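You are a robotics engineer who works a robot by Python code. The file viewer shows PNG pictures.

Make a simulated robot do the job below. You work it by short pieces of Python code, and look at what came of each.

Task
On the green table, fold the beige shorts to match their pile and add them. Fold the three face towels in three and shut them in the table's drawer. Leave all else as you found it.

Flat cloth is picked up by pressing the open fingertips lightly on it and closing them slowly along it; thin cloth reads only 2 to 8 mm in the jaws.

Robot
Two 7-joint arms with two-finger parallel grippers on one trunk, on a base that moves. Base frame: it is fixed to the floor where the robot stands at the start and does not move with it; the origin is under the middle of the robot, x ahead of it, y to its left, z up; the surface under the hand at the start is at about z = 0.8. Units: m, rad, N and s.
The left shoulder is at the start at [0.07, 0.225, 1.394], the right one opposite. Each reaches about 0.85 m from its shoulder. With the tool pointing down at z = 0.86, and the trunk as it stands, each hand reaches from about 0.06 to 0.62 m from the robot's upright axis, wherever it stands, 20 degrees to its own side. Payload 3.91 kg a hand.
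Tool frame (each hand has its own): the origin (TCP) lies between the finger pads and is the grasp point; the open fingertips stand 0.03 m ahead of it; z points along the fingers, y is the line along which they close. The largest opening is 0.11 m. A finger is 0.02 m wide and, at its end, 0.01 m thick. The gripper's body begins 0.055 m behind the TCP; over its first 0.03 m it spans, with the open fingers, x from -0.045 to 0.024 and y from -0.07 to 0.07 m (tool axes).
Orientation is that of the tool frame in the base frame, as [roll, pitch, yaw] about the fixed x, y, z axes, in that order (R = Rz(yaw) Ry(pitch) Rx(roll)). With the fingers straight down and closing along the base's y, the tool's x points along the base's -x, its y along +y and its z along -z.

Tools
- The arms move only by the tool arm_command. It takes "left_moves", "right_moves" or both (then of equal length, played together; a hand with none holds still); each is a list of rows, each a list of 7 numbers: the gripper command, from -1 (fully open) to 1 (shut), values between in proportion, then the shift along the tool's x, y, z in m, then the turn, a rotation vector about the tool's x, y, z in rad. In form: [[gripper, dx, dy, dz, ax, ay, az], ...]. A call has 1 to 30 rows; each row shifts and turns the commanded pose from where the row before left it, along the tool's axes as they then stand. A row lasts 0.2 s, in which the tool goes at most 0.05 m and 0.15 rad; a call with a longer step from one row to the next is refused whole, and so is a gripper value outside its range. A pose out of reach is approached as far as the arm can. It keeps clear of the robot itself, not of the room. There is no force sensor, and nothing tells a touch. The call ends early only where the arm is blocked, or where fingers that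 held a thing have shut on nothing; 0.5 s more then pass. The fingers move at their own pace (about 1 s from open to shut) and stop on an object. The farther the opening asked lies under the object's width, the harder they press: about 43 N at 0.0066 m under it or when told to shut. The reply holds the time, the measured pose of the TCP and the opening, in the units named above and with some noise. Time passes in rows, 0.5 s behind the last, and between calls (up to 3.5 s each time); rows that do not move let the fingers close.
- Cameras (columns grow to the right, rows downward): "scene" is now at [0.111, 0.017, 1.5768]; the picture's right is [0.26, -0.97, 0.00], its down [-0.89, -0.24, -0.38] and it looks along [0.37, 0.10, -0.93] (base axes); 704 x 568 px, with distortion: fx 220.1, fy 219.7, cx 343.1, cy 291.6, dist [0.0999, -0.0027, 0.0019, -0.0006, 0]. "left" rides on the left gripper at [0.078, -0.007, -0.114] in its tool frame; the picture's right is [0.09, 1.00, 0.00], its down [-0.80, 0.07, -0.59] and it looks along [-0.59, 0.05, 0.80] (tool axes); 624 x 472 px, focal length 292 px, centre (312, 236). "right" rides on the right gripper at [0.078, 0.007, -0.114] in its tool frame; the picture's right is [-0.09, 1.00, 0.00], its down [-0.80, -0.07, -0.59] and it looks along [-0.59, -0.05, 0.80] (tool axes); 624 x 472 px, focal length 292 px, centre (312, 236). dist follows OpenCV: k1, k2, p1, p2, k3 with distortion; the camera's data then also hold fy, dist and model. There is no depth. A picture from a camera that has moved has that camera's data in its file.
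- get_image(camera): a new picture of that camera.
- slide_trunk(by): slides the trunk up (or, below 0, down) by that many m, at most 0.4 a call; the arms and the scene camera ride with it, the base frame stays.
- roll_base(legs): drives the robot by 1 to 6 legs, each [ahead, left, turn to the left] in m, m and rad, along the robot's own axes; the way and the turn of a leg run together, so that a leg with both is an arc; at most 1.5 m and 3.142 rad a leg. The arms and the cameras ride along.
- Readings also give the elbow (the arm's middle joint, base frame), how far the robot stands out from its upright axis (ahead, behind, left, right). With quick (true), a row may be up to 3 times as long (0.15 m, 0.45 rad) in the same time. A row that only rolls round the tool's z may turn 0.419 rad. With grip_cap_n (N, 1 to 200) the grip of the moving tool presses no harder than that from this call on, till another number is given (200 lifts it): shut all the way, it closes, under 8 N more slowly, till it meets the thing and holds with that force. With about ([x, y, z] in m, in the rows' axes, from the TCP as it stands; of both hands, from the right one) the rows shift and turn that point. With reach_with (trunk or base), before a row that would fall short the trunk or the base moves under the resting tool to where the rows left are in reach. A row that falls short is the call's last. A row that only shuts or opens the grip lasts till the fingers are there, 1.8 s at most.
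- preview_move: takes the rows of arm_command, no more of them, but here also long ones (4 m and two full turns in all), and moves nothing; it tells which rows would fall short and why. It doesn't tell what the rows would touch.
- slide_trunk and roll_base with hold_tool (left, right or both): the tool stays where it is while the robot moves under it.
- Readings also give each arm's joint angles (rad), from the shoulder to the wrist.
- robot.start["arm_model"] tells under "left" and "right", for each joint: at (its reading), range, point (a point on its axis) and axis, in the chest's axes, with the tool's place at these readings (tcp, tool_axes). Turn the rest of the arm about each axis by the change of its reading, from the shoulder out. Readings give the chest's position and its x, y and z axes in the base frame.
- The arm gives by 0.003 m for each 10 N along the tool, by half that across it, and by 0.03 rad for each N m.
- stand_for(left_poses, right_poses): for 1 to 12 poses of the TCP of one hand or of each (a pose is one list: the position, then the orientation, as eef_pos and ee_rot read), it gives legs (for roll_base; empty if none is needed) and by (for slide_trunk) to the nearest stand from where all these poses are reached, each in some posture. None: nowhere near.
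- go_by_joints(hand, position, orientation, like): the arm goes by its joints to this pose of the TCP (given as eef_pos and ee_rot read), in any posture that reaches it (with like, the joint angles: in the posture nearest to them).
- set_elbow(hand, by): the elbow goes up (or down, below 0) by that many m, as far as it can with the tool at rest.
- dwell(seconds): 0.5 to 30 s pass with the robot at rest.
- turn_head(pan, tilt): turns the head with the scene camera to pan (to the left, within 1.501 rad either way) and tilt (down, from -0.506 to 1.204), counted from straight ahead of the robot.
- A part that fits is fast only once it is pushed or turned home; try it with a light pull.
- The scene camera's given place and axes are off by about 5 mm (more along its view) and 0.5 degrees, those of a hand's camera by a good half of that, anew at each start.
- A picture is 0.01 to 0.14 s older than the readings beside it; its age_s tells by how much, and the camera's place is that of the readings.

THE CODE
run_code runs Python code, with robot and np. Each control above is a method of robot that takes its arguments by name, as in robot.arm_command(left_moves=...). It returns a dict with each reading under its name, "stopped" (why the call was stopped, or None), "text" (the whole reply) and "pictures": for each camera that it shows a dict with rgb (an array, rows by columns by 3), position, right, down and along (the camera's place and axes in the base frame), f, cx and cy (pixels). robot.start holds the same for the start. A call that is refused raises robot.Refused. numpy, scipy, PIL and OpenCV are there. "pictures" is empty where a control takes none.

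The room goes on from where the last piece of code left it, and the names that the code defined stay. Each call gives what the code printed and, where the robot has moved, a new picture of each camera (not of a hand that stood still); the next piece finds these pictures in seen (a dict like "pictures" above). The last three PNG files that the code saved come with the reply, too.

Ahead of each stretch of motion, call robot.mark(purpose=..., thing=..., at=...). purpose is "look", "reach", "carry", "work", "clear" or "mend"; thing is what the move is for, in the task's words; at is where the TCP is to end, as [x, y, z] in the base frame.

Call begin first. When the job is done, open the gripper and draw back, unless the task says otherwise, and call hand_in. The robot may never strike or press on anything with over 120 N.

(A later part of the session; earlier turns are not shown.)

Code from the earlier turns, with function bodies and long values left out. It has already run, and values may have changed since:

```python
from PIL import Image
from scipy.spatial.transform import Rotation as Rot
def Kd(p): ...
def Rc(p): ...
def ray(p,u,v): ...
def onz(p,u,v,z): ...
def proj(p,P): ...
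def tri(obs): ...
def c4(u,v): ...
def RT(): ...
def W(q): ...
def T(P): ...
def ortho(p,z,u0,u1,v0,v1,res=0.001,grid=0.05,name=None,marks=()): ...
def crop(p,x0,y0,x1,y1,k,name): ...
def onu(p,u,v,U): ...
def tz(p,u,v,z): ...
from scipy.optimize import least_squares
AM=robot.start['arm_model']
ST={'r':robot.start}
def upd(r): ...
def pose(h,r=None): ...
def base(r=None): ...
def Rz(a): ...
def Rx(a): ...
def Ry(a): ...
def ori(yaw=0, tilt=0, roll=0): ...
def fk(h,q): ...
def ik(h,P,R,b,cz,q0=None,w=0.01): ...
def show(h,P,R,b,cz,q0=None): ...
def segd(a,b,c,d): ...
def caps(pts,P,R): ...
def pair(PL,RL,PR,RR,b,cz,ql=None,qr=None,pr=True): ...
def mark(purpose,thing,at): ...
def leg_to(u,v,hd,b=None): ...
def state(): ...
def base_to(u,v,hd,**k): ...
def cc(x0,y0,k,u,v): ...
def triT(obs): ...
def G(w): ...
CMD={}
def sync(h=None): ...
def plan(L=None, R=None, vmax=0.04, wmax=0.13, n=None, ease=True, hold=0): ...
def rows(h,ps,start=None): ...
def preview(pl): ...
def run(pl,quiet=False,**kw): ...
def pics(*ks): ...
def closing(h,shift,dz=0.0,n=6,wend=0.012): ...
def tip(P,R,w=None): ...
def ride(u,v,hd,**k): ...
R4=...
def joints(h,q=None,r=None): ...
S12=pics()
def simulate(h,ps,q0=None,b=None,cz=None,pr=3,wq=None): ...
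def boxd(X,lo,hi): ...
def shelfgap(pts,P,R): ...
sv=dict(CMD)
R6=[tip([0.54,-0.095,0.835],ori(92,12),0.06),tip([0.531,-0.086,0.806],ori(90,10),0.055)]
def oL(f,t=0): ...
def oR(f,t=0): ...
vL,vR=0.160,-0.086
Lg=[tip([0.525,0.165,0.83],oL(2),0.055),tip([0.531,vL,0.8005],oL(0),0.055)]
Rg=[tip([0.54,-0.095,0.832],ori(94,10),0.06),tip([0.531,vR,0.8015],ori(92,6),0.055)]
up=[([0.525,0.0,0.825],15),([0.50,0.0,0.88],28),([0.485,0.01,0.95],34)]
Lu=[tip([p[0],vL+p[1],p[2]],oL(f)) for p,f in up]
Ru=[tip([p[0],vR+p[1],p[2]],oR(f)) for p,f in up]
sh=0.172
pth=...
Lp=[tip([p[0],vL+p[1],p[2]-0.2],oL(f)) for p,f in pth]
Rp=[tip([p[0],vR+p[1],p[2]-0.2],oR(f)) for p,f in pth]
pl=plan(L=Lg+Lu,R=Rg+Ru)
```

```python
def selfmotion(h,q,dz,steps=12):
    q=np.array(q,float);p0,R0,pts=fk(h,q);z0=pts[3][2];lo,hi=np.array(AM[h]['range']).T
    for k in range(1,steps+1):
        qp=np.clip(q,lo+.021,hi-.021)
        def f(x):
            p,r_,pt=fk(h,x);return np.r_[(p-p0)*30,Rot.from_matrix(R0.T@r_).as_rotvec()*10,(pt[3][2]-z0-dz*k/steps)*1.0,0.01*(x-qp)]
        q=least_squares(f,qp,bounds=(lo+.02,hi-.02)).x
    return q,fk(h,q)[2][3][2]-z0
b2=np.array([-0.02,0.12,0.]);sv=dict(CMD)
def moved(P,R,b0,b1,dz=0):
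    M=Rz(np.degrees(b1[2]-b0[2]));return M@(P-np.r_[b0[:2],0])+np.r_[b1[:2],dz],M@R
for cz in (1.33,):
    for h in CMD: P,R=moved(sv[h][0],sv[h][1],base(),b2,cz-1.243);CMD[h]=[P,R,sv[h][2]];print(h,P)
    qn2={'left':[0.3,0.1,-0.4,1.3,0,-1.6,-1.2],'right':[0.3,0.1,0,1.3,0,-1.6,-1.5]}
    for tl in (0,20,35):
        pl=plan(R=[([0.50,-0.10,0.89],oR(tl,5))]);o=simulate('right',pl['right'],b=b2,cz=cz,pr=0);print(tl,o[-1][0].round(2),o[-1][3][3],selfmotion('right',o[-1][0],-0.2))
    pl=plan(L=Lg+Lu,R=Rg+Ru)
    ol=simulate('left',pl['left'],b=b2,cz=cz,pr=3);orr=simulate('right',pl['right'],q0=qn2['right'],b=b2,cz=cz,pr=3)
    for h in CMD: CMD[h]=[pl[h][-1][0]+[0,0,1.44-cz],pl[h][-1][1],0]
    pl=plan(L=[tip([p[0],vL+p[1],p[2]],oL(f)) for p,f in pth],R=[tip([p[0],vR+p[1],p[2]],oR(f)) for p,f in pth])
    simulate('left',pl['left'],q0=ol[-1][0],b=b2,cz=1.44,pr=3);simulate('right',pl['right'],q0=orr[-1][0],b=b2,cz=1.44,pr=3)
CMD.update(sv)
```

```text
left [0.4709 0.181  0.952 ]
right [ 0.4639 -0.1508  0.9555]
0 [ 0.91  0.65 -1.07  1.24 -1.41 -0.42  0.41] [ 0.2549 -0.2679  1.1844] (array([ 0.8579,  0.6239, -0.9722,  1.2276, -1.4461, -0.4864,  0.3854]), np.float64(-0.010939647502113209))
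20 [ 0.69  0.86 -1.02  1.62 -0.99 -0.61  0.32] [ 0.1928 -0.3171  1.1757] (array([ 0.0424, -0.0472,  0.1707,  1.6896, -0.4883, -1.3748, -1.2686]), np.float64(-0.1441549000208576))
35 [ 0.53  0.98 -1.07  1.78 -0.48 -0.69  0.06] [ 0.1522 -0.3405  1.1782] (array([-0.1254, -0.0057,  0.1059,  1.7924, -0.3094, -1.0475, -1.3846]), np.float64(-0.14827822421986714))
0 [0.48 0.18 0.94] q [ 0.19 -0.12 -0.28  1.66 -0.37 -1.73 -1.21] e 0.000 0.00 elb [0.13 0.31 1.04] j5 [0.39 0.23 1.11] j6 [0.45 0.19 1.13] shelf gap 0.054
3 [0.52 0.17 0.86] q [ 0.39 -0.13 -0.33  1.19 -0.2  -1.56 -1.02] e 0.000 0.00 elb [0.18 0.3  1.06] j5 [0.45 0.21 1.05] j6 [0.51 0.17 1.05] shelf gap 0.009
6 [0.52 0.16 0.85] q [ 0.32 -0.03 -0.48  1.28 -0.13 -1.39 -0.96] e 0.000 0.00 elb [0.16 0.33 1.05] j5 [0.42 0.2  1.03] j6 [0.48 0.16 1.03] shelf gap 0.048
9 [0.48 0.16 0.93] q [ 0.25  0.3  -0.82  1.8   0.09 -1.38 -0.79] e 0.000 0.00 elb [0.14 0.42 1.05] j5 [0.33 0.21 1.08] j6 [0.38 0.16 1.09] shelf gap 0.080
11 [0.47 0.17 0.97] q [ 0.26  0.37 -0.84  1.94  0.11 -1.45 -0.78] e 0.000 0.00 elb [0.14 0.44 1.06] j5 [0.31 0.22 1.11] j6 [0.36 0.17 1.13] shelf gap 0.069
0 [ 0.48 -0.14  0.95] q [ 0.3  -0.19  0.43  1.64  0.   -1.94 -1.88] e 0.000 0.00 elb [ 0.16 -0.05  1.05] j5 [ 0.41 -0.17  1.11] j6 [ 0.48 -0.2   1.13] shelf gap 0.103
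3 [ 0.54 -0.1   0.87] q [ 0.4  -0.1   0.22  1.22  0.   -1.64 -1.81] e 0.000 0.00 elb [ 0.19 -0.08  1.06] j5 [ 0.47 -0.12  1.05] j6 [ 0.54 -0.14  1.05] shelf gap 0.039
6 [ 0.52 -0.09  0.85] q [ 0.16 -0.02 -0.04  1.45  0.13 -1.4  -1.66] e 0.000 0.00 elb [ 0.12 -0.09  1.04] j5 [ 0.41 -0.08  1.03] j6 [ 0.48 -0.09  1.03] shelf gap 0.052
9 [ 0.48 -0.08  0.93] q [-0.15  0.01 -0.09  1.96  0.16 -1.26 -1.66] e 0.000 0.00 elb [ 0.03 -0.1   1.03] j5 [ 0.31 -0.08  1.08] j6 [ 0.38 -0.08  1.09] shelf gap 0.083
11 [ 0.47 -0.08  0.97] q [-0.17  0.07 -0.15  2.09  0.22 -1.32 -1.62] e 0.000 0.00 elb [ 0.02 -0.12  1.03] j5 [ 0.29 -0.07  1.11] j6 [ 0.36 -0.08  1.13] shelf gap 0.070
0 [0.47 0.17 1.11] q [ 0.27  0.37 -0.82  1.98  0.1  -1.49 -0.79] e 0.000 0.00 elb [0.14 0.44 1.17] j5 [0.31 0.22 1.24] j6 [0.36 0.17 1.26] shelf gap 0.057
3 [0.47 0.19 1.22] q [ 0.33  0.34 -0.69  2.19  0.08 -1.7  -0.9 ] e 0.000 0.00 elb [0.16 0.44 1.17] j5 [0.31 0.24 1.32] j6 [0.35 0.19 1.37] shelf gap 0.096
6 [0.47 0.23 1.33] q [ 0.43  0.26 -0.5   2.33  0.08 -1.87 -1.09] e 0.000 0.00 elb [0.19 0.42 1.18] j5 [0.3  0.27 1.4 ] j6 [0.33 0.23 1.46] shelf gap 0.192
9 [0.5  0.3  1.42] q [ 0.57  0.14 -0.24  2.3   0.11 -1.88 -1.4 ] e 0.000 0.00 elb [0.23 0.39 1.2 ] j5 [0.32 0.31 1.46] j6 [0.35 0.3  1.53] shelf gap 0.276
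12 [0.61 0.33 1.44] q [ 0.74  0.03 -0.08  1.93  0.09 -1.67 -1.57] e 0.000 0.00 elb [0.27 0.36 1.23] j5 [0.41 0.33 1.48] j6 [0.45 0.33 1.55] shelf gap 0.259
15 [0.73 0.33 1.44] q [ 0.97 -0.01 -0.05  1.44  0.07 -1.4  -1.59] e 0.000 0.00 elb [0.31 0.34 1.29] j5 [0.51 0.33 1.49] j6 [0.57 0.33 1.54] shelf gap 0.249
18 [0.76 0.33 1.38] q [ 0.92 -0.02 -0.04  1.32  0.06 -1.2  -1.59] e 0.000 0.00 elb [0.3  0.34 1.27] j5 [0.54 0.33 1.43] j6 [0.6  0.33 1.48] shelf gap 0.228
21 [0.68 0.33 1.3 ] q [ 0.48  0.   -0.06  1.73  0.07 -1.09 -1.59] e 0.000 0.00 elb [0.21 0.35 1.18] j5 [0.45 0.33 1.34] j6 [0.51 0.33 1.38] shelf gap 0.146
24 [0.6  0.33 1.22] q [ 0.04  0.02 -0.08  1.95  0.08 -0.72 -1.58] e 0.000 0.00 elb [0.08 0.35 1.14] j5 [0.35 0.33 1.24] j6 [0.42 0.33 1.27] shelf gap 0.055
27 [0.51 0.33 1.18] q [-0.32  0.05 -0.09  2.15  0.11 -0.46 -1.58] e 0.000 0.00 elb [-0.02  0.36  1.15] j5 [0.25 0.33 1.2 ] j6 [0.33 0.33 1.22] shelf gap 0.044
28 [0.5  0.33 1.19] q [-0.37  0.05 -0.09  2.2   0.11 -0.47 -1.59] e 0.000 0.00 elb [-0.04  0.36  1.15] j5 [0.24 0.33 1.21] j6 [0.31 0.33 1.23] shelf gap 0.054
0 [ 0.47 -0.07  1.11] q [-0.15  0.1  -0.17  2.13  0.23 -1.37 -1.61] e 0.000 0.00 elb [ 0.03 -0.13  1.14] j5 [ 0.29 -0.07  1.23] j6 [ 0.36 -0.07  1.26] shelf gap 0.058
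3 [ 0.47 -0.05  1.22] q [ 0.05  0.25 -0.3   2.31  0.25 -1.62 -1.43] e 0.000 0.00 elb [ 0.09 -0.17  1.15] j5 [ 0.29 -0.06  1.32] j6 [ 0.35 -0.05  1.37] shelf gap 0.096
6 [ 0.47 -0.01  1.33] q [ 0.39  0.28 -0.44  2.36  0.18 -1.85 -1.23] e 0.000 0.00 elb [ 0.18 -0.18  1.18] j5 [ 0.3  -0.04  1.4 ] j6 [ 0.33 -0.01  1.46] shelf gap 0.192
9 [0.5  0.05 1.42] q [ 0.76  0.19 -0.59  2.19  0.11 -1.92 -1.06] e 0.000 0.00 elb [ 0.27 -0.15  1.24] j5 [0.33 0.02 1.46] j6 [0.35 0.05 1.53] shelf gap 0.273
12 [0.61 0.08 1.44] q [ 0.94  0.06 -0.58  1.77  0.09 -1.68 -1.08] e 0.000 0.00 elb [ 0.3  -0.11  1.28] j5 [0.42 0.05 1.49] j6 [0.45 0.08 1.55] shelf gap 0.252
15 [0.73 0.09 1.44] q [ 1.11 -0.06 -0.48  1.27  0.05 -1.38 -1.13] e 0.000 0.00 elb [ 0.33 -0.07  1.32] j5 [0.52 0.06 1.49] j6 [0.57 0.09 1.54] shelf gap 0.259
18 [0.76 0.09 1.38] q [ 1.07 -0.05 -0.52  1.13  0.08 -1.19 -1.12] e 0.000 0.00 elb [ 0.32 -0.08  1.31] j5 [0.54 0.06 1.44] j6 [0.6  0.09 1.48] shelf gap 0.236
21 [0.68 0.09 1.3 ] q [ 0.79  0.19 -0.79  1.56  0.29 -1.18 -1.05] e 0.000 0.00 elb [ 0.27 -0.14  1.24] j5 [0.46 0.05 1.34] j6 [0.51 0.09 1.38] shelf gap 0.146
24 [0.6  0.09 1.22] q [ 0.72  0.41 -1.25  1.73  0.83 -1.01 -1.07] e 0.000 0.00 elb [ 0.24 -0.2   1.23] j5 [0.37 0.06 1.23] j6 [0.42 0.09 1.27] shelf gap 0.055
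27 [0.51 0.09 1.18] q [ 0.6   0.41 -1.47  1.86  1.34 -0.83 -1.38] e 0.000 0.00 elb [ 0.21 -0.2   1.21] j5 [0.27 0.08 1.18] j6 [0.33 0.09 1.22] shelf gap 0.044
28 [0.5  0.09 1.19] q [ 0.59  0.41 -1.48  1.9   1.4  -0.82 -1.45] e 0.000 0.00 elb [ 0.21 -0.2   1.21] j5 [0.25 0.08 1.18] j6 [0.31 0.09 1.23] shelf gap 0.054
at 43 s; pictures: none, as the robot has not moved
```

```python
mark('reach','beige shorts',[0.531,0.16,0.835])
upd(robot.slide_trunk(by=0.085));ride(-0.02,0.13,0)
upd(robot.turn_head(pan=0.0,tilt=1.178))
Pg,Rg_=np.array([0.505,-0.10,0.885]),oR(8,6)
qg,e,ea,pts=ik('right',Pg,Rg_,base(),ST['r']['chest position'][2],[0.25,0.1,0.0,1.4,0,-1.5,-1.7]);print(qg,e,ea)
q0=np.array(ST['r']['right_joint angles'])
for f in np.linspace(0,1,7):
    q=q0+(qg-q0)*f;J=joints('right',q);Rr=RT().T@np.array(ST['r']['chest axes']).T@fk('right',q)[1];print(J[-1].round(3),'gap %.3f'%shelfgap(J[:7],J[-1],Rr))
```

```text
t 46.4 stopped None base [-0.019  0.127] -0.3 chest z 1.3287
  left [0.4732 0.1887 0.95  ] zax [ 0.16 -0.06 -0.98] yax [ 0.92 -0.34  0.17] w 0.061 q [ 0.15 -0.12 -0.25  1.74 -0.34 -1.74 -1.32] elb [0.11 0.31 1.04]
  right [ 0.4657 -0.1425  0.954 ] zax [ 0.03  0.31 -0.95] yax [-1.    0.09  0.  ] w 0.1101 q [ 0.79  0.94 -0.85  1.53 -1.44 -0.15  0.47] elb [ 0.19 -0.33  1.21]
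[ 0.1763 -0.0985  0.1426  1.5571  0.0128 -1.597  -1.7275] 1.220616703308715e-06 1.0209378739752644e-05
[ 0.463 -0.144  0.955] gap 0.108
[ 0.546 -0.077  0.971] gap 0.024
[ 0.606 -0.041  1.001] gap -0.021
[ 0.639 -0.047  1.017] gap -0.037
[ 0.634 -0.078  0.999] gap -0.022
[ 0.588 -0.106  0.947] gap 0.013
[ 0.503 -0.106  0.883] gap 0.056
at 48 s; pictures: scene, right, left
```

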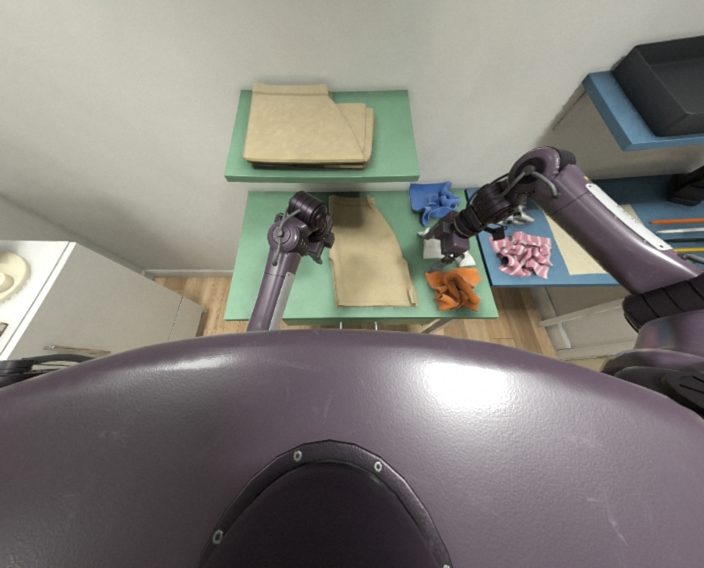

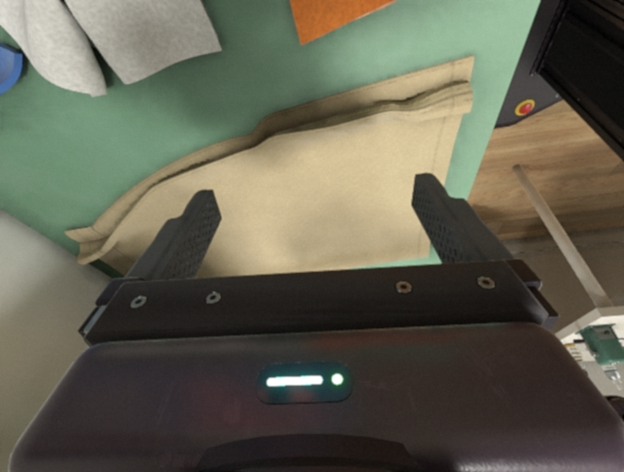

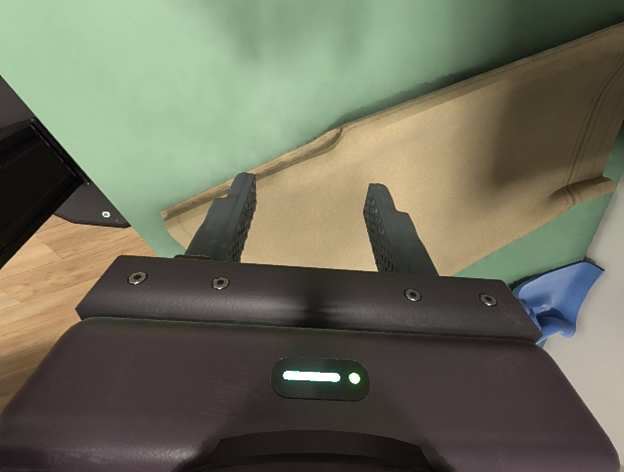

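```python
S13=dict(seen)
pl=plan(L=[([0.485,0.175,0.90],oL(10),0.058),([0.51,0.165,0.86],oL(8),0.055)],R=[([0.485,-0.115,0.91],oR(16,10),0.08),([0.51,-0.095,0.865],oR(24,5),0.055)])
o=simulate('right',pl['right'],pr=1);print(selfmotion('right',o[-1][0],-0.2));simulate('left',pl['left'],pr=2)
pv=preview(pl)
if 'every row' in pv['text']:
    mark('reach','beige shorts',[0.531,-0.086,0.835]);run(pl)
    upd(robot.set_elbow(hand='right',by=-0.12));state();print(joints('right')[3:].round(3))
```

```text
0 [ 0.47 -0.14  0.95] q [ 0.78  0.95 -0.86  1.55 -1.41 -0.18  0.45] e 0.000 0.00 elb [ 0.19 -0.33  1.21] j5 [ 0.46 -0.23  1.2 ] j6 [ 0.46 -0.2   1.13] shelf gap 0.103
1 [ 0.47 -0.13  0.94] q [ 0.75  0.96 -0.87  1.6  -1.34 -0.24  0.42] e 0.000 0.00 elb [ 0.18 -0.33  1.2 ] j5 [ 0.45 -0.22  1.19] j6 [ 0.45 -0.18  1.13] shelf gap 0.100
2 [ 0.48 -0.12  0.93] q [ 0.71  0.95 -0.9   1.64 -1.22 -0.35  0.37] e 0.000 0.00 elb [ 0.18 -0.33  1.2 ] j5 [ 0.44 -0.2   1.17] j6 [ 0.44 -0.16  1.11] shelf gap 0.098
3 [ 0.49 -0.11  0.9 ] q [ 0.66  0.92 -0.95  1.65 -1.04 -0.49  0.3 ] e 0.000 0.00 elb [ 0.18 -0.32  1.18] j5 [ 0.42 -0.18  1.14] j6 [ 0.43 -0.14  1.08] shelf gap 0.099
4 [ 0.5  -0.1   0.88] q [ 0.64  0.87 -1.01  1.61 -0.88 -0.59  0.22] e 0.000 0.00 elb [ 0.18 -0.31  1.17] j5 [ 0.42 -0.17  1.11] j6 [ 0.43 -0.12  1.05] shelf gap 0.095
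5 [ 0.51 -0.09  0.86] q [ 0.64  0.85 -1.04  1.58 -0.8  -0.62  0.18] e 0.000 0.00 elb [ 0.18 -0.31  1.16] j5 [ 0.42 -0.16  1.09] j6 [ 0.43 -0.11  1.04] shelf gap 0.096
(array([ 0.0187, -0.0162,  0.1223,  1.6307, -0.3609, -1.2242, -1.3547]), np.float64(-0.13505971212655643))
0 [0.47 0.19 0.95] q [ 0.16 -0.1  -0.29  1.71 -0.31 -1.73 -1.25] e 0.000 0.00 elb [0.12 0.32 1.04] j5 [0.38 0.24 1.11] j6 [0.44 0.2  1.13] shelf gap 0.056
2 [0.48 0.18 0.92] q [ 0.19 -0.03 -0.41  1.62 -0.17 -1.65 -1.02] e 0.000 0.00 elb [0.13 0.34 1.04] j5 [0.39 0.22 1.09] j6 [0.45 0.18 1.1 ] shelf gap 0.059
4 [0.5  0.17 0.87] q [ 0.28 -0.05 -0.43  1.38 -0.14 -1.52 -0.99] e 0.000 0.00 elb [0.15 0.33 1.05] j5 [0.41 0.21 1.05] j6 [0.47 0.17 1.06] shelf gap 0.040
5 [0.51 0.16 0.86] q [ 0.31 -0.07 -0.43  1.31 -0.14 -1.49 -0.99] e 0.000 0.00 elb [0.16 0.33 1.05] j5 [0.42 0.21 1.05] j6 [0.48 0.17 1.05] shelf gap 0.037
6 rows: every row is in reach
left at [0.5095 0.164  0.8596] dev [-0.0005 -0.001  -0.0004] ang 0.005 w 0.0557 q [ 0.3  -0.06 -0.43  1.33 -0.16 -1.5  -0.98] elb [0.16 0.33 1.05]
right at [ 0.51   -0.0958  0.8646] dev [ 0.     -0.0008 -0.0004] ang 0.003 w 0.0549 q [ 0.69  0.86 -1.12  1.59 -0.79 -0.61  0.23] elb [ 0.19 -0.31  1.17]
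["left joints allow a turn about the tool's z of: [4.363, -1.396]", "right joints allow a turn about the tool's z of: [4.712, -3.84]"]
t 51.0 stopped None base [-0.02   0.127] -0.3 chest z 1.3284
  left [0.5099 0.1646 0.86  ] zax [ 0.14  0.   -0.99] yax [ 0.99 -0.    0.14] w 0.0557 q [ 0.3  -0.06 -0.43  1.33 -0.16 -1.5  -0.98] elb [0.16 0.33 1.05]
  right [ 0.5101 -0.0955  0.8649] zax [ 0.4   0.09 -0.91] yax [-0.91  0.   -0.41] w 0.0549 q [ 0.13  0.38 -0.16  1.58 -0.84 -1.03 -0.52] elb [ 0.1  -0.21  1.05]
[[ 0.104 -0.208  1.053]
 [ 0.388 -0.173  1.057]
 [ 0.431 -0.114  1.039]
 [ 0.453 -0.109  0.989]
 [ 0.508 -0.096  0.866]]
at 51 s; pictures: scene, right, left
```

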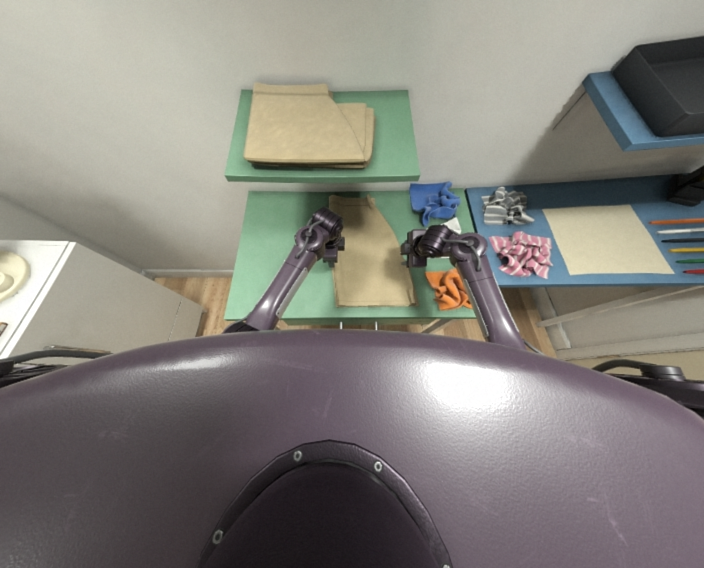

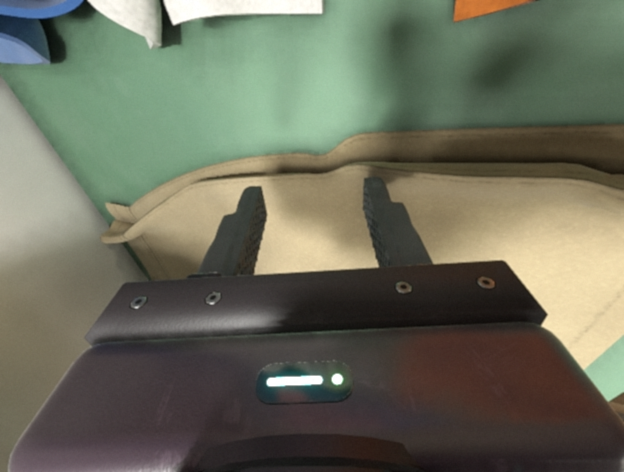

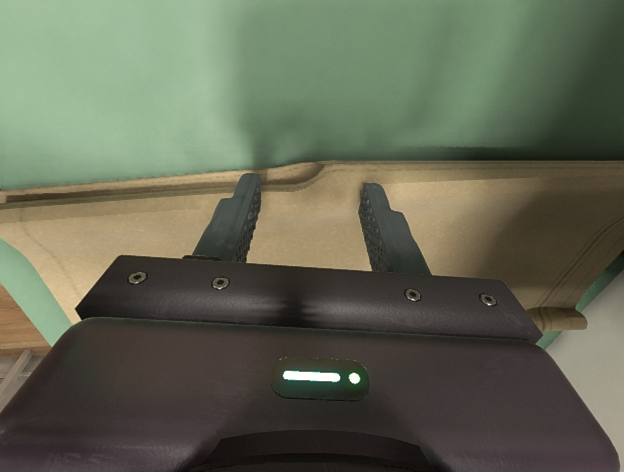

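```python
S14=pics()
a=ortho(S14['right'],0.803,0.42,0.64,-0.15,-0.03,0.0003,grid=0.02);b=ortho(S14['left'],0.806,0.42,0.64,0.11,0.23,0.0003,grid=0.02)
a2=ortho(S13['right'],0.803,0.42,0.64,-0.15,-0.03,0.0003,grid=0.02);b2_=ortho(S13['left'],0.806,0.42,0.64,0.11,0.23,0.0003,grid=0.02)
Image.fromarray(np.hstack([b2_,b,a,a2])).save('a.png')
up=[([0.525,0.0,0.825],15),([0.50,0.0,0.88],30),([0.485,0.0,0.97],42)]
Lu=[tip([p[0],vL+p[1],p[2]],oL(f)) for p,f in up];Ru=[tip([p[0],vR+p[1],p[2]],oR(f)) for p,f in up]
pth=[([0.49,0.04,1.24],60),([0.52,0.12,1.39],72),([0.66,sh,1.43],74),([0.805,sh,1.41],70),([0.74,sh,1.322],70),([0.66,sh,1.25],72),([0.59,sh,1.168],76),([0.54,sh,1.18],76)]
dz=1.443-1.3284
Lp=[tip([p[0],vL+p[1],p[2]-dz],oL(f)) for p,f in pth];Rp=[tip([p[0],vR+p[1],p[2]-dz],oR(f)) for p,f in pth]
pl=plan(L=Lg[1:]+Lu+Lp,R=Rg[1:]+Ru+Rp,vmax=0.048,wmax=0.145);preview(pl)
o=simulate('right',plan(R=Rg[1:]+Ru)['right'],pr=1)
```

```text
31 rows: every row is in reach
0 [ 0.51 -0.09  0.86] q [ 0.19  0.33 -0.13  1.49 -0.95 -1.07 -0.5 ] e 0.000 0.00 elb [ 0.12 -0.19  1.05] j5 [ 0.41 -0.17  1.05] j6 [ 0.45 -0.11  1.04] shelf gap 0.083
1 [ 0.52 -0.09  0.85] q [ 0.31  0.25 -0.07  1.3  -1.1  -1.17 -0.48] e 0.000 0.00 elb [ 0.16 -0.17  1.06] j5 [ 0.44 -0.18  1.05] j6 [ 0.48 -0.11  1.03] shelf gap 0.062
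2 [ 0.53 -0.09  0.84] q [ 0.44  0.19 -0.02  1.08 -1.19 -1.26 -0.49] e 0.000 0.00 elb [ 0.2  -0.15  1.07] j5 [ 0.48 -0.18  1.04] j6 [ 0.51 -0.11  1.03] shelf gap 0.048
3 [ 0.53 -0.09  0.83] q [ 0.5   0.17 -0.02  0.98 -1.18 -1.3  -0.5 ] e 0.000 0.00 elb [ 0.21 -0.15  1.08] j5 [ 0.49 -0.17  1.04] j6 [ 0.52 -0.1   1.02] shelf gap 0.042
4 [ 0.52 -0.09  0.84] q [ 0.38  0.22 -0.11  1.21 -1.09 -1.27 -0.45] e 0.000 0.00 elb [ 0.18 -0.16  1.06] j5 [ 0.46 -0.16  1.05] j6 [ 0.5  -0.09  1.03] shelf gap 0.045
5 [ 0.52 -0.09  0.85] q [ 0.27  0.3  -0.2   1.41 -0.97 -1.2  -0.43] e 0.000 0.00 elb [ 0.15 -0.18  1.06] j5 [ 0.43 -0.15  1.06] j6 [ 0.47 -0.09  1.04] shelf gap 0.061
6 [ 0.5  -0.09  0.88] q [ 0.15  0.41 -0.25  1.63 -0.85 -1.14 -0.42] e 0.000 0.00 elb [ 0.11 -0.21  1.06] j5 [ 0.39 -0.15  1.07] j6 [ 0.43 -0.09  1.05] shelf gap 0.089
7 [ 0.48 -0.09  0.91] q [ 0.03  0.53 -0.28  1.84 -0.7  -1.09 -0.41] e 0.000 0.00 elb [ 0.08 -0.24  1.07] j5 [ 0.35 -0.15  1.09] j6 [ 0.39 -0.09  1.07] shelf gap 0.096
8 [ 0.47 -0.09  0.95] q [-0.04  0.63 -0.28  2.01 -0.59 -1.08 -0.41] e 0.000 0.00 elb [ 0.06 -0.27  1.08] j5 [ 0.32 -0.15  1.11] j6 [ 0.36 -0.09  1.1 ] shelf gap 0.085
9 [ 0.47 -0.09  0.98] q [-0.08  0.67 -0.26  2.12 -0.56 -1.09 -0.4 ] e 0.000 0.00 elb [ 0.05 -0.28  1.09] j5 [ 0.3  -0.15  1.13] j6 [ 0.34 -0.09  1.12] shelf gap 0.081
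10 [ 0.46 -0.09  0.99] q [-0.09  0.68 -0.23  2.15 -0.57 -1.09 -0.39] e 0.000 0.00 elb [ 0.05 -0.28  1.09] j5 [ 0.3  -0.15  1.14] j6 [ 0.34 -0.09  1.13] shelf gap 0.082
at 51 s; pictures: scene, a.png
```

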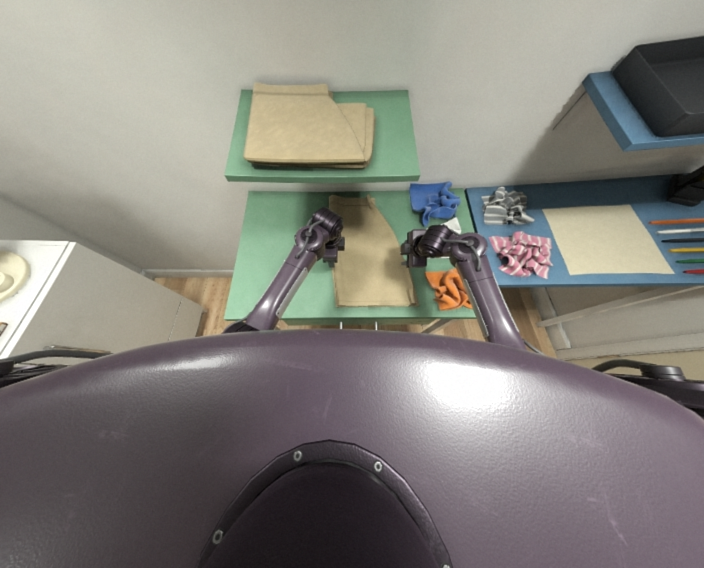

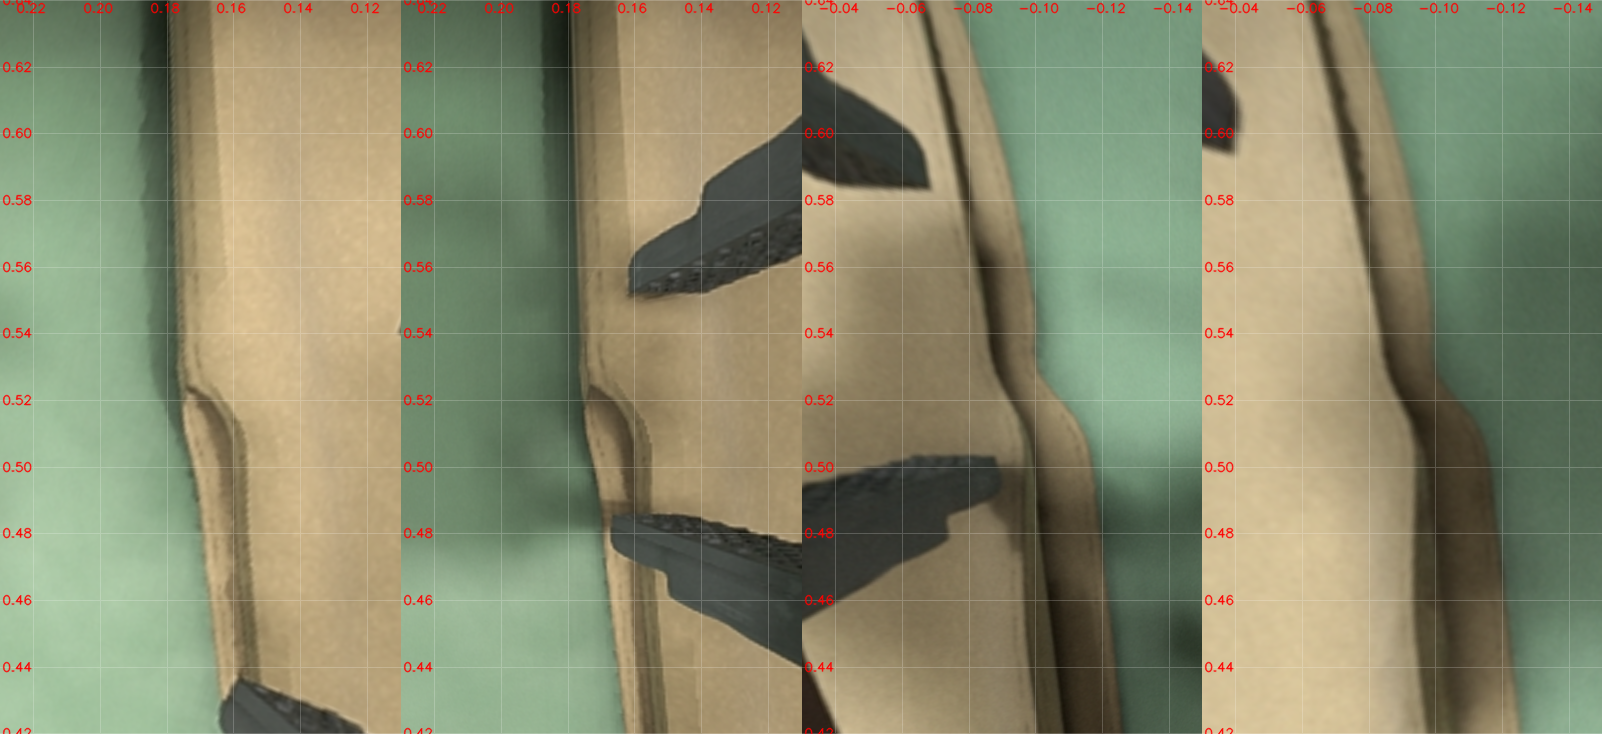

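```python
vL,vR=0.161,-0.088
mark('reach','beige shorts',[0.535,vL,0.832])
run(plan(L=[tip([0.533,vL,0.818],oL(1),0.056),tip([0.535,vL,0.8015],oL(0),0.056)],R=[tip([0.533,vR,0.819],Ry(-3)@ori(95,6),0.056),tip([0.535,vR,0.802],ori(95,6),0.056)],vmax=0.025));
```

```text
left at [0.5357 0.1603 0.8349] dev [ 0.0007 -0.0007  0.0034] ang 0.005 w 0.0557 q [ 0.48 -0.15 -0.32  0.99 -0.18 -1.48 -1.03] elb [0.2  0.3  1.08]
right at [ 0.5351 -0.091   0.8344] dev [-0.0002  0.0001  0.0026] ang 0.005 w 0.0549 q [ 0.57  0.18 -0.05  0.88 -1.23 -1.28 -0.51] elb [ 0.23 -0.15  1.09]
["left joints allow a turn about the tool's z of: [4.189, -0.349]", "right joints allow a turn about the tool's z of: [5.585, -3.84]"]
at 52 s; pictures: scene, right, left
```

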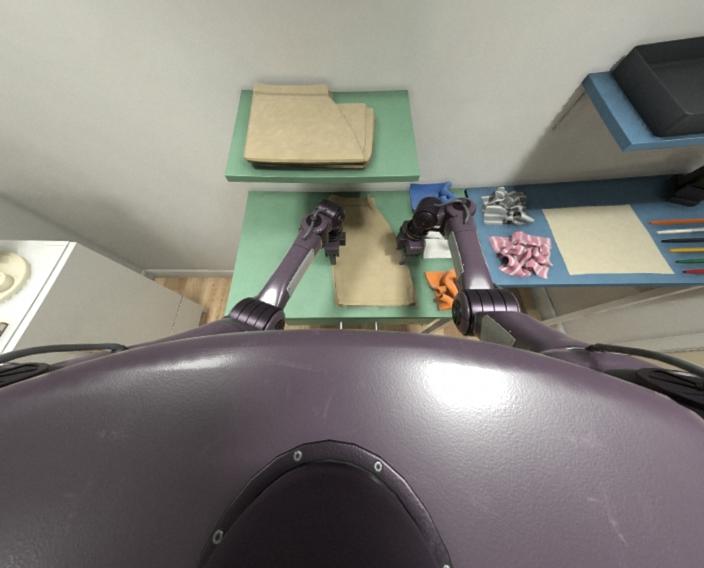

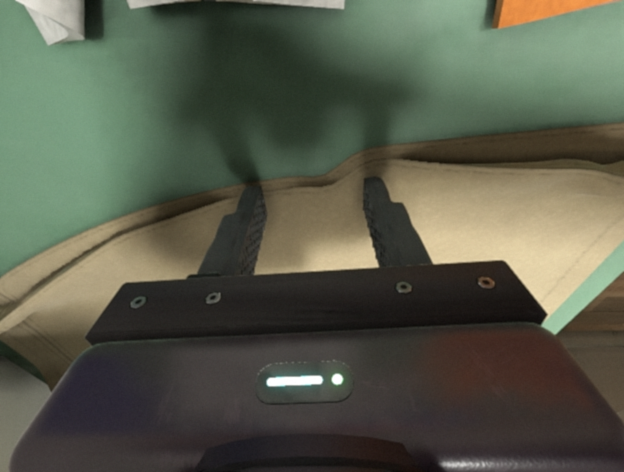

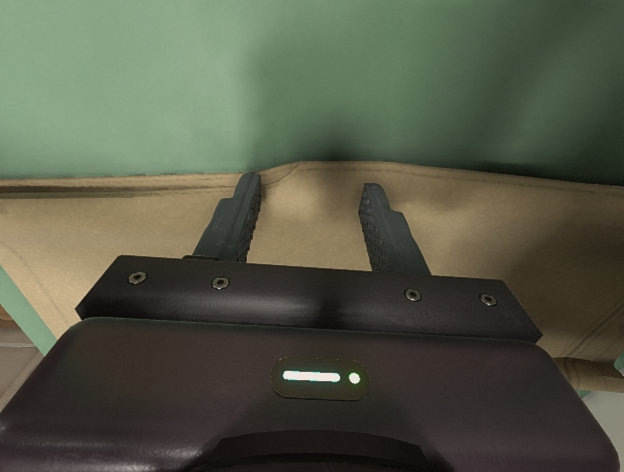

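```python
mark('work','beige shorts',[0.535,vL,0.833])
run({'left':closing('left',[0,0,0],0.0,n=7,wend=0.016),'right':closing('right',[0,0,0],0.0,n=7,wend=0.016)})
S15=pics();crop(S15['right'],200,110,440,270,5,'a.png');crop(S15['left'],200,110,440,270,5,'b.png')
```

```text
left at [0.5364 0.1599 0.8349] dev [ 0.0014 -0.0011  0.0034] ang 0.011 w 0.0086 q [ 0.48 -0.15 -0.32  1.   -0.18 -1.48 -1.03] elb [0.2  0.3  1.07]
right at [ 0.536  -0.0914  0.8342] dev [ 0.0007 -0.0003  0.0024] ang 0.006 w 0.0062 q [ 0.58  0.18 -0.05  0.87 -1.24 -1.28 -0.5 ] elb [ 0.23 -0.15  1.09]
["left joints allow a turn about the tool's z of: [4.189, -0.349]", "right joints allow a turn about the tool's z of: [5.585, -3.84]"]
at 61 s; pictures: scene, right, left, a.png, b.png
```

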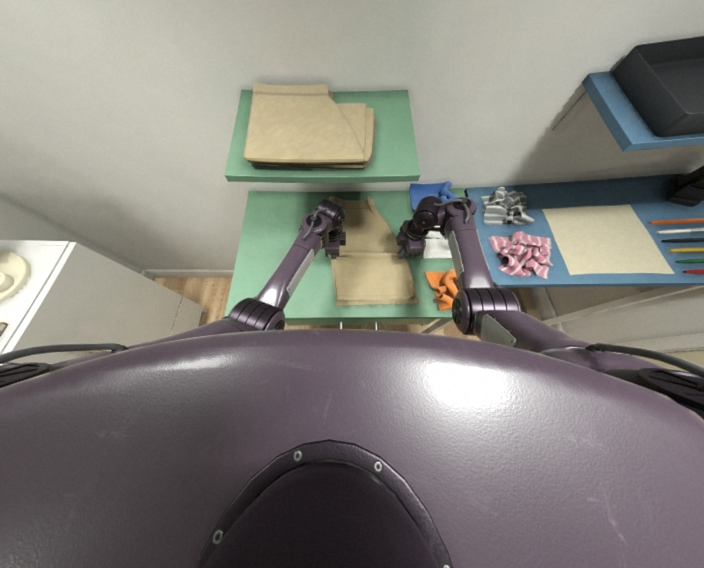

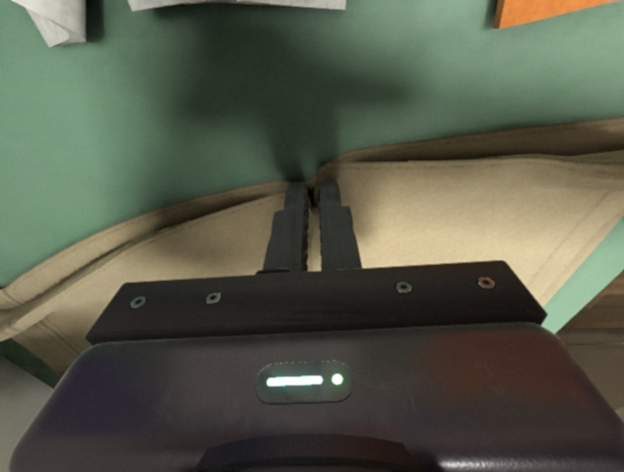

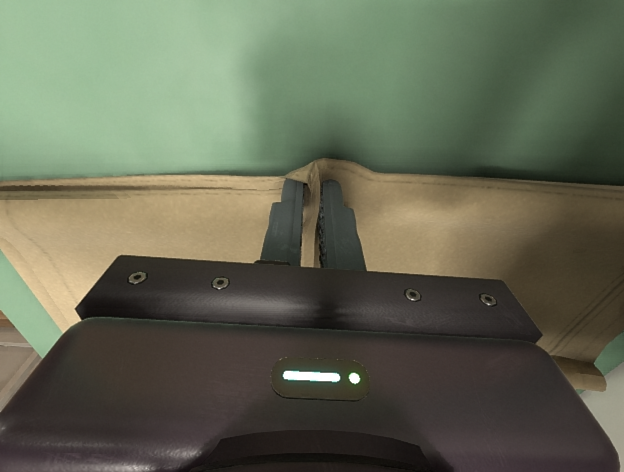

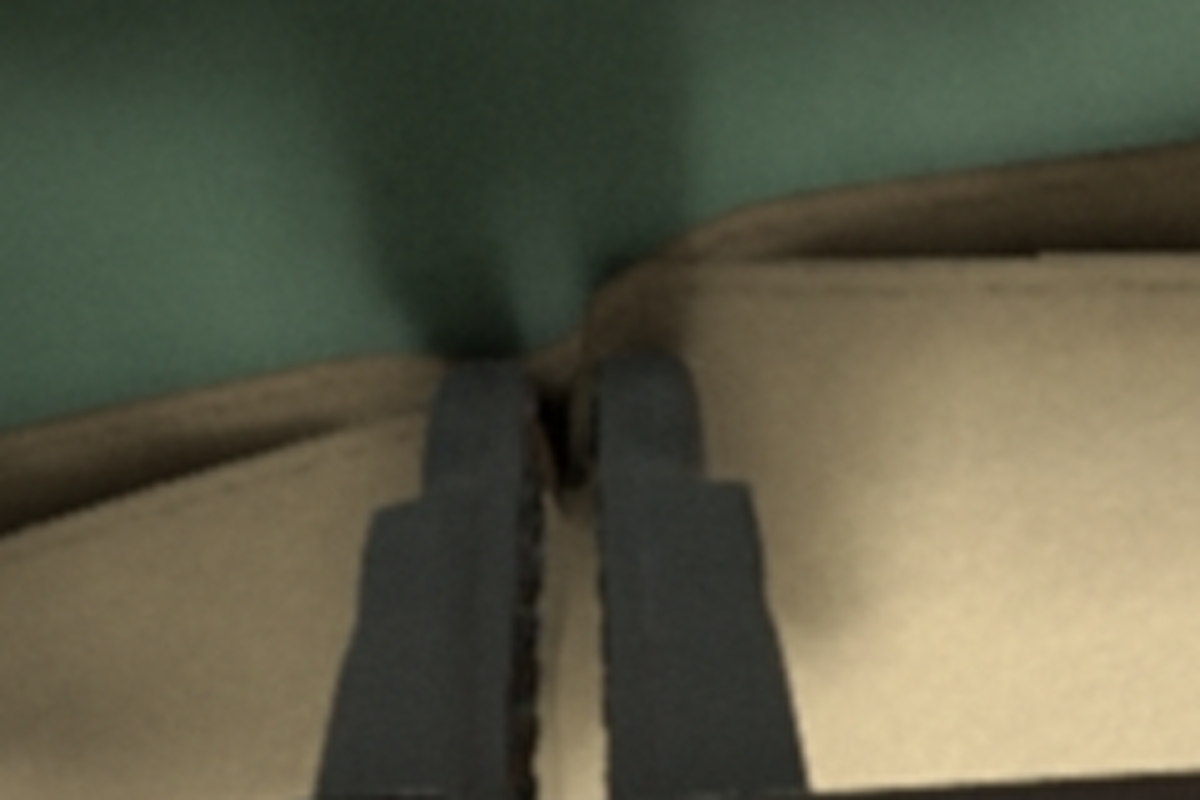

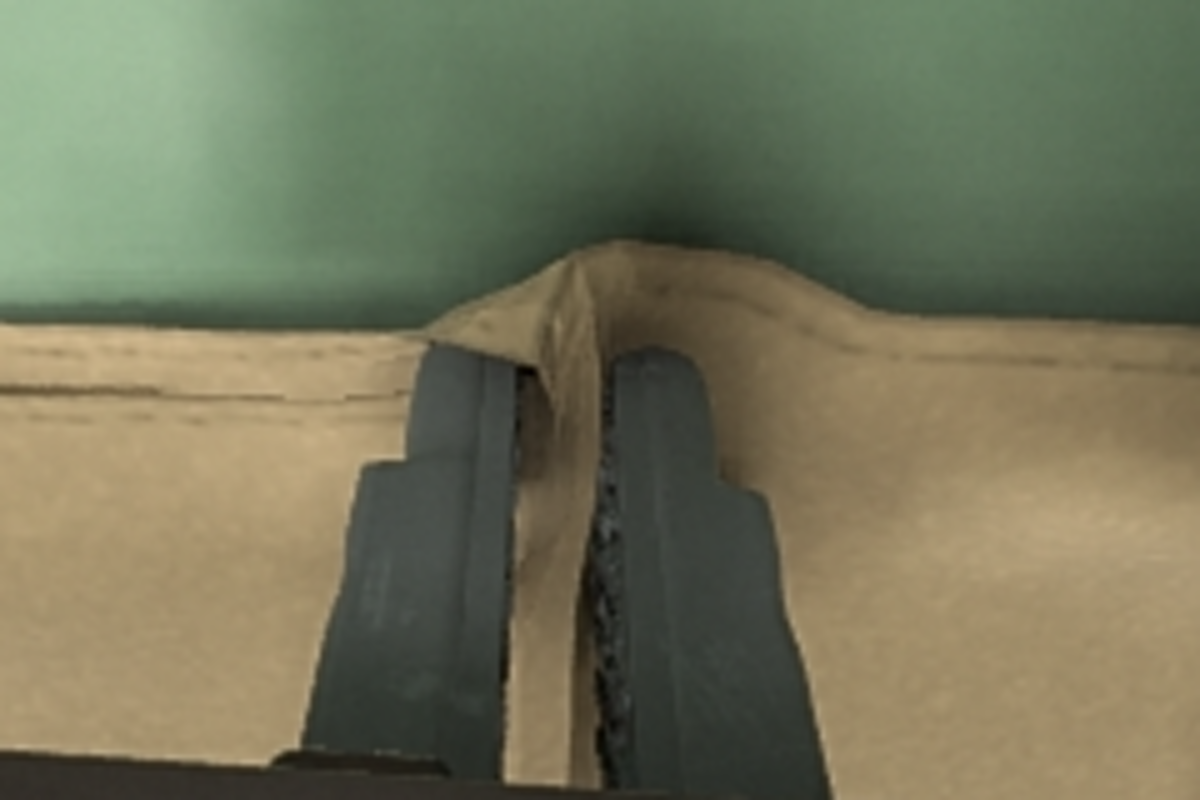

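```python
mark('carry','beige shorts',[0.51,vL,0.87])
run(plan(L=[tip([0.532,vL,0.82],oL(8)),tip([0.522,vL,0.845],oL(20))],R=[tip([0.532,vR,0.82],Ry(-8)@ori(93,5)),tip([0.522,vR,0.845],oR(20,3))],vmax=0.02))
S16=pics();crop(S16['right'],150,70,490,270,4,'a.png');crop(S16['left'],150,70,490,270,4,'b.png')
```

```text
left at [0.5124 0.1594 0.8726] dev [ 0.0007 -0.0016 -0.0006] ang 0.007 w 0.0037 q [ 0.27  0.08 -0.6   1.47 -0.08 -1.37 -0.88] elb [0.15 0.36 1.04]
right at [ 0.5118 -0.0908  0.8727] dev [ 0.0001 -0.0012 -0.0005] ang 0.002 w 0.0029 q [ 0.2   0.35 -0.16  1.54 -0.99 -1.13 -0.41] elb [ 0.12 -0.2   1.06]
["left joints allow a turn about the tool's z of: [4.538, -1.571]", "right joints allow a turn about the tool's z of: [2.967, -4.014]"]
at 63 s; pictures: scene, right, left, a.png, b.png
```

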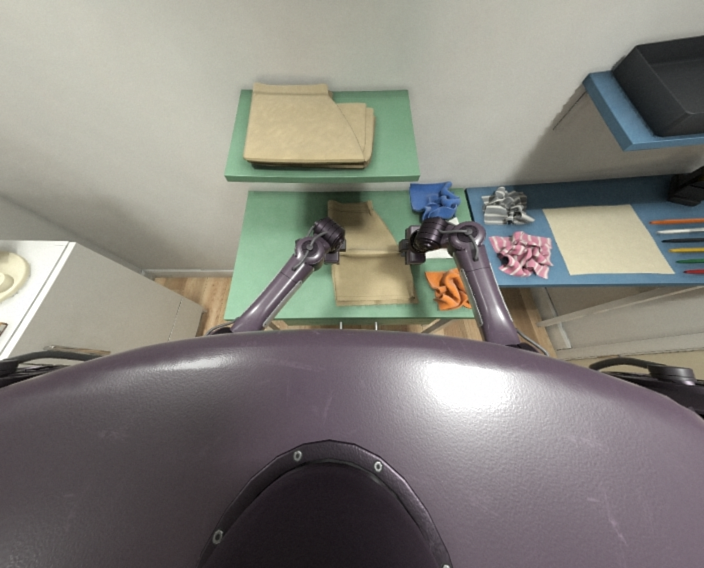

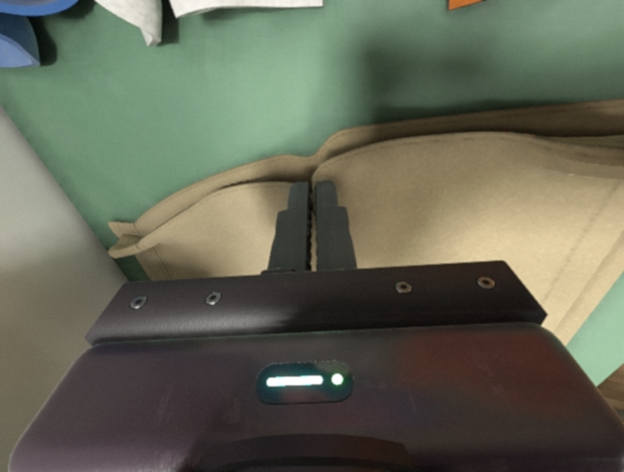

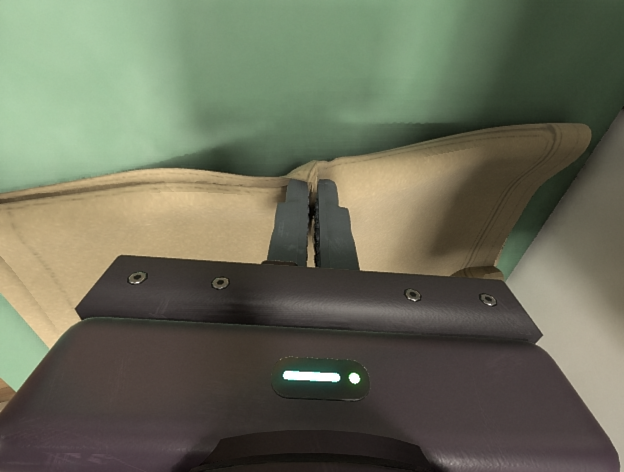

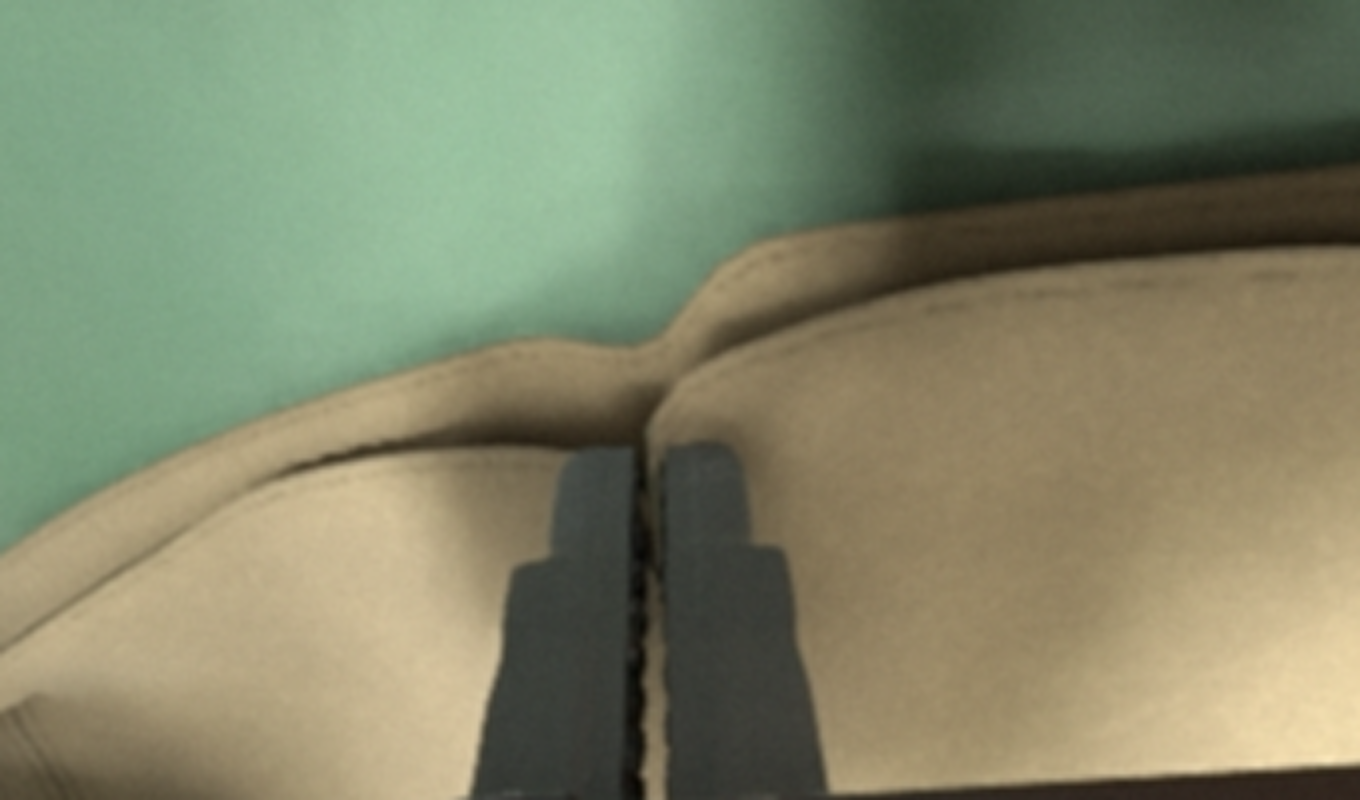

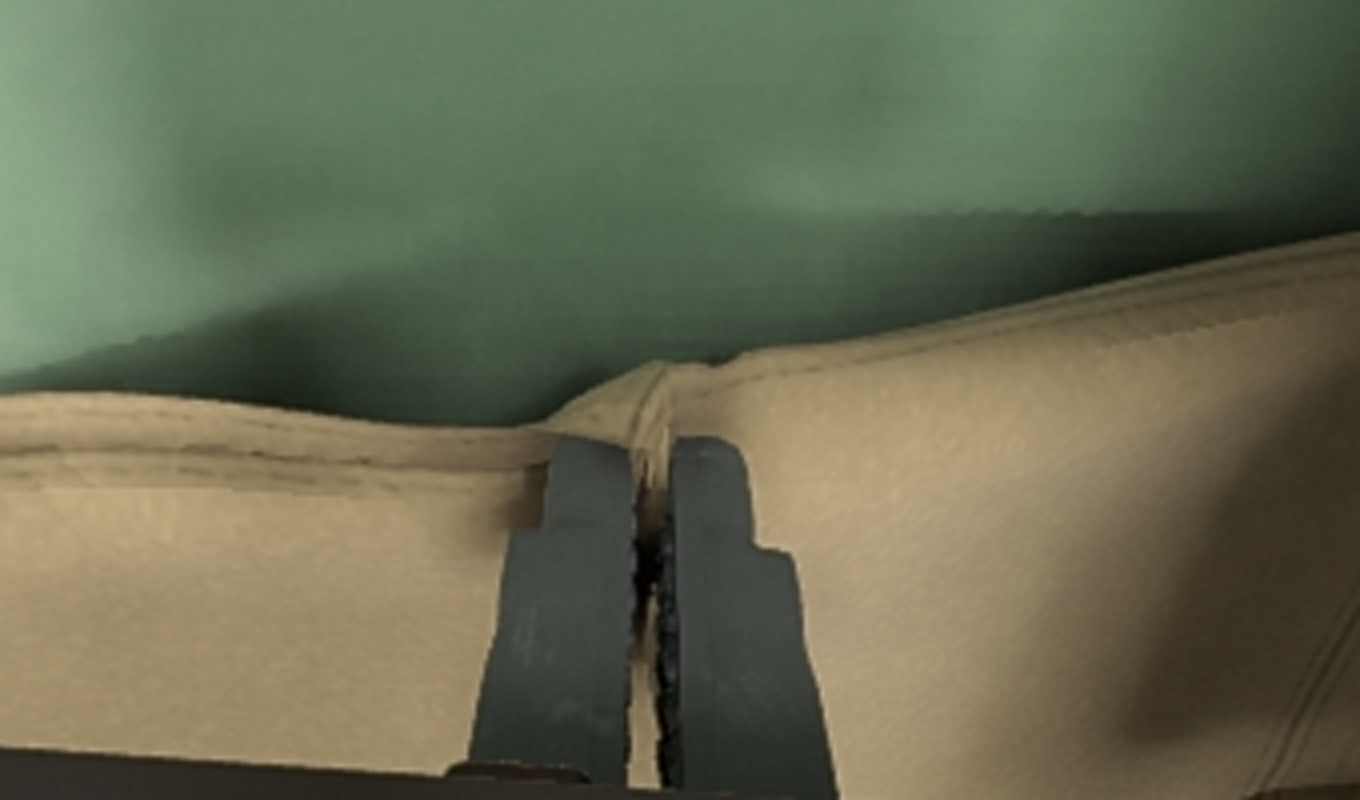

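```python
a=ortho(S14['right'],0.803,0.3,0.85,-0.18,0.05,0.0006,grid=0.025);b=ortho(S15['right'],0.803,0.3,0.85,-0.18,0.05,0.0006,grid=0.025);c=ortho(S16['right'],0.803,0.3,0.85,-0.18,0.05,0.0006,grid=0.025)
Image.fromarray(np.hstack([a,b,c])).save('a.png')
a=ortho(S14['scene'],0.803,0.3,0.85,-0.18,0.25,0.0006,grid=0.05);b=ortho(S16['scene'],0.803,0.3,0.85,-0.18,0.25,0.0006,grid=0.05)
Image.fromarray(np.hstack([a,b])).save('b.png')
```

```text
at 63 s; pictures: a.png, b.png
```

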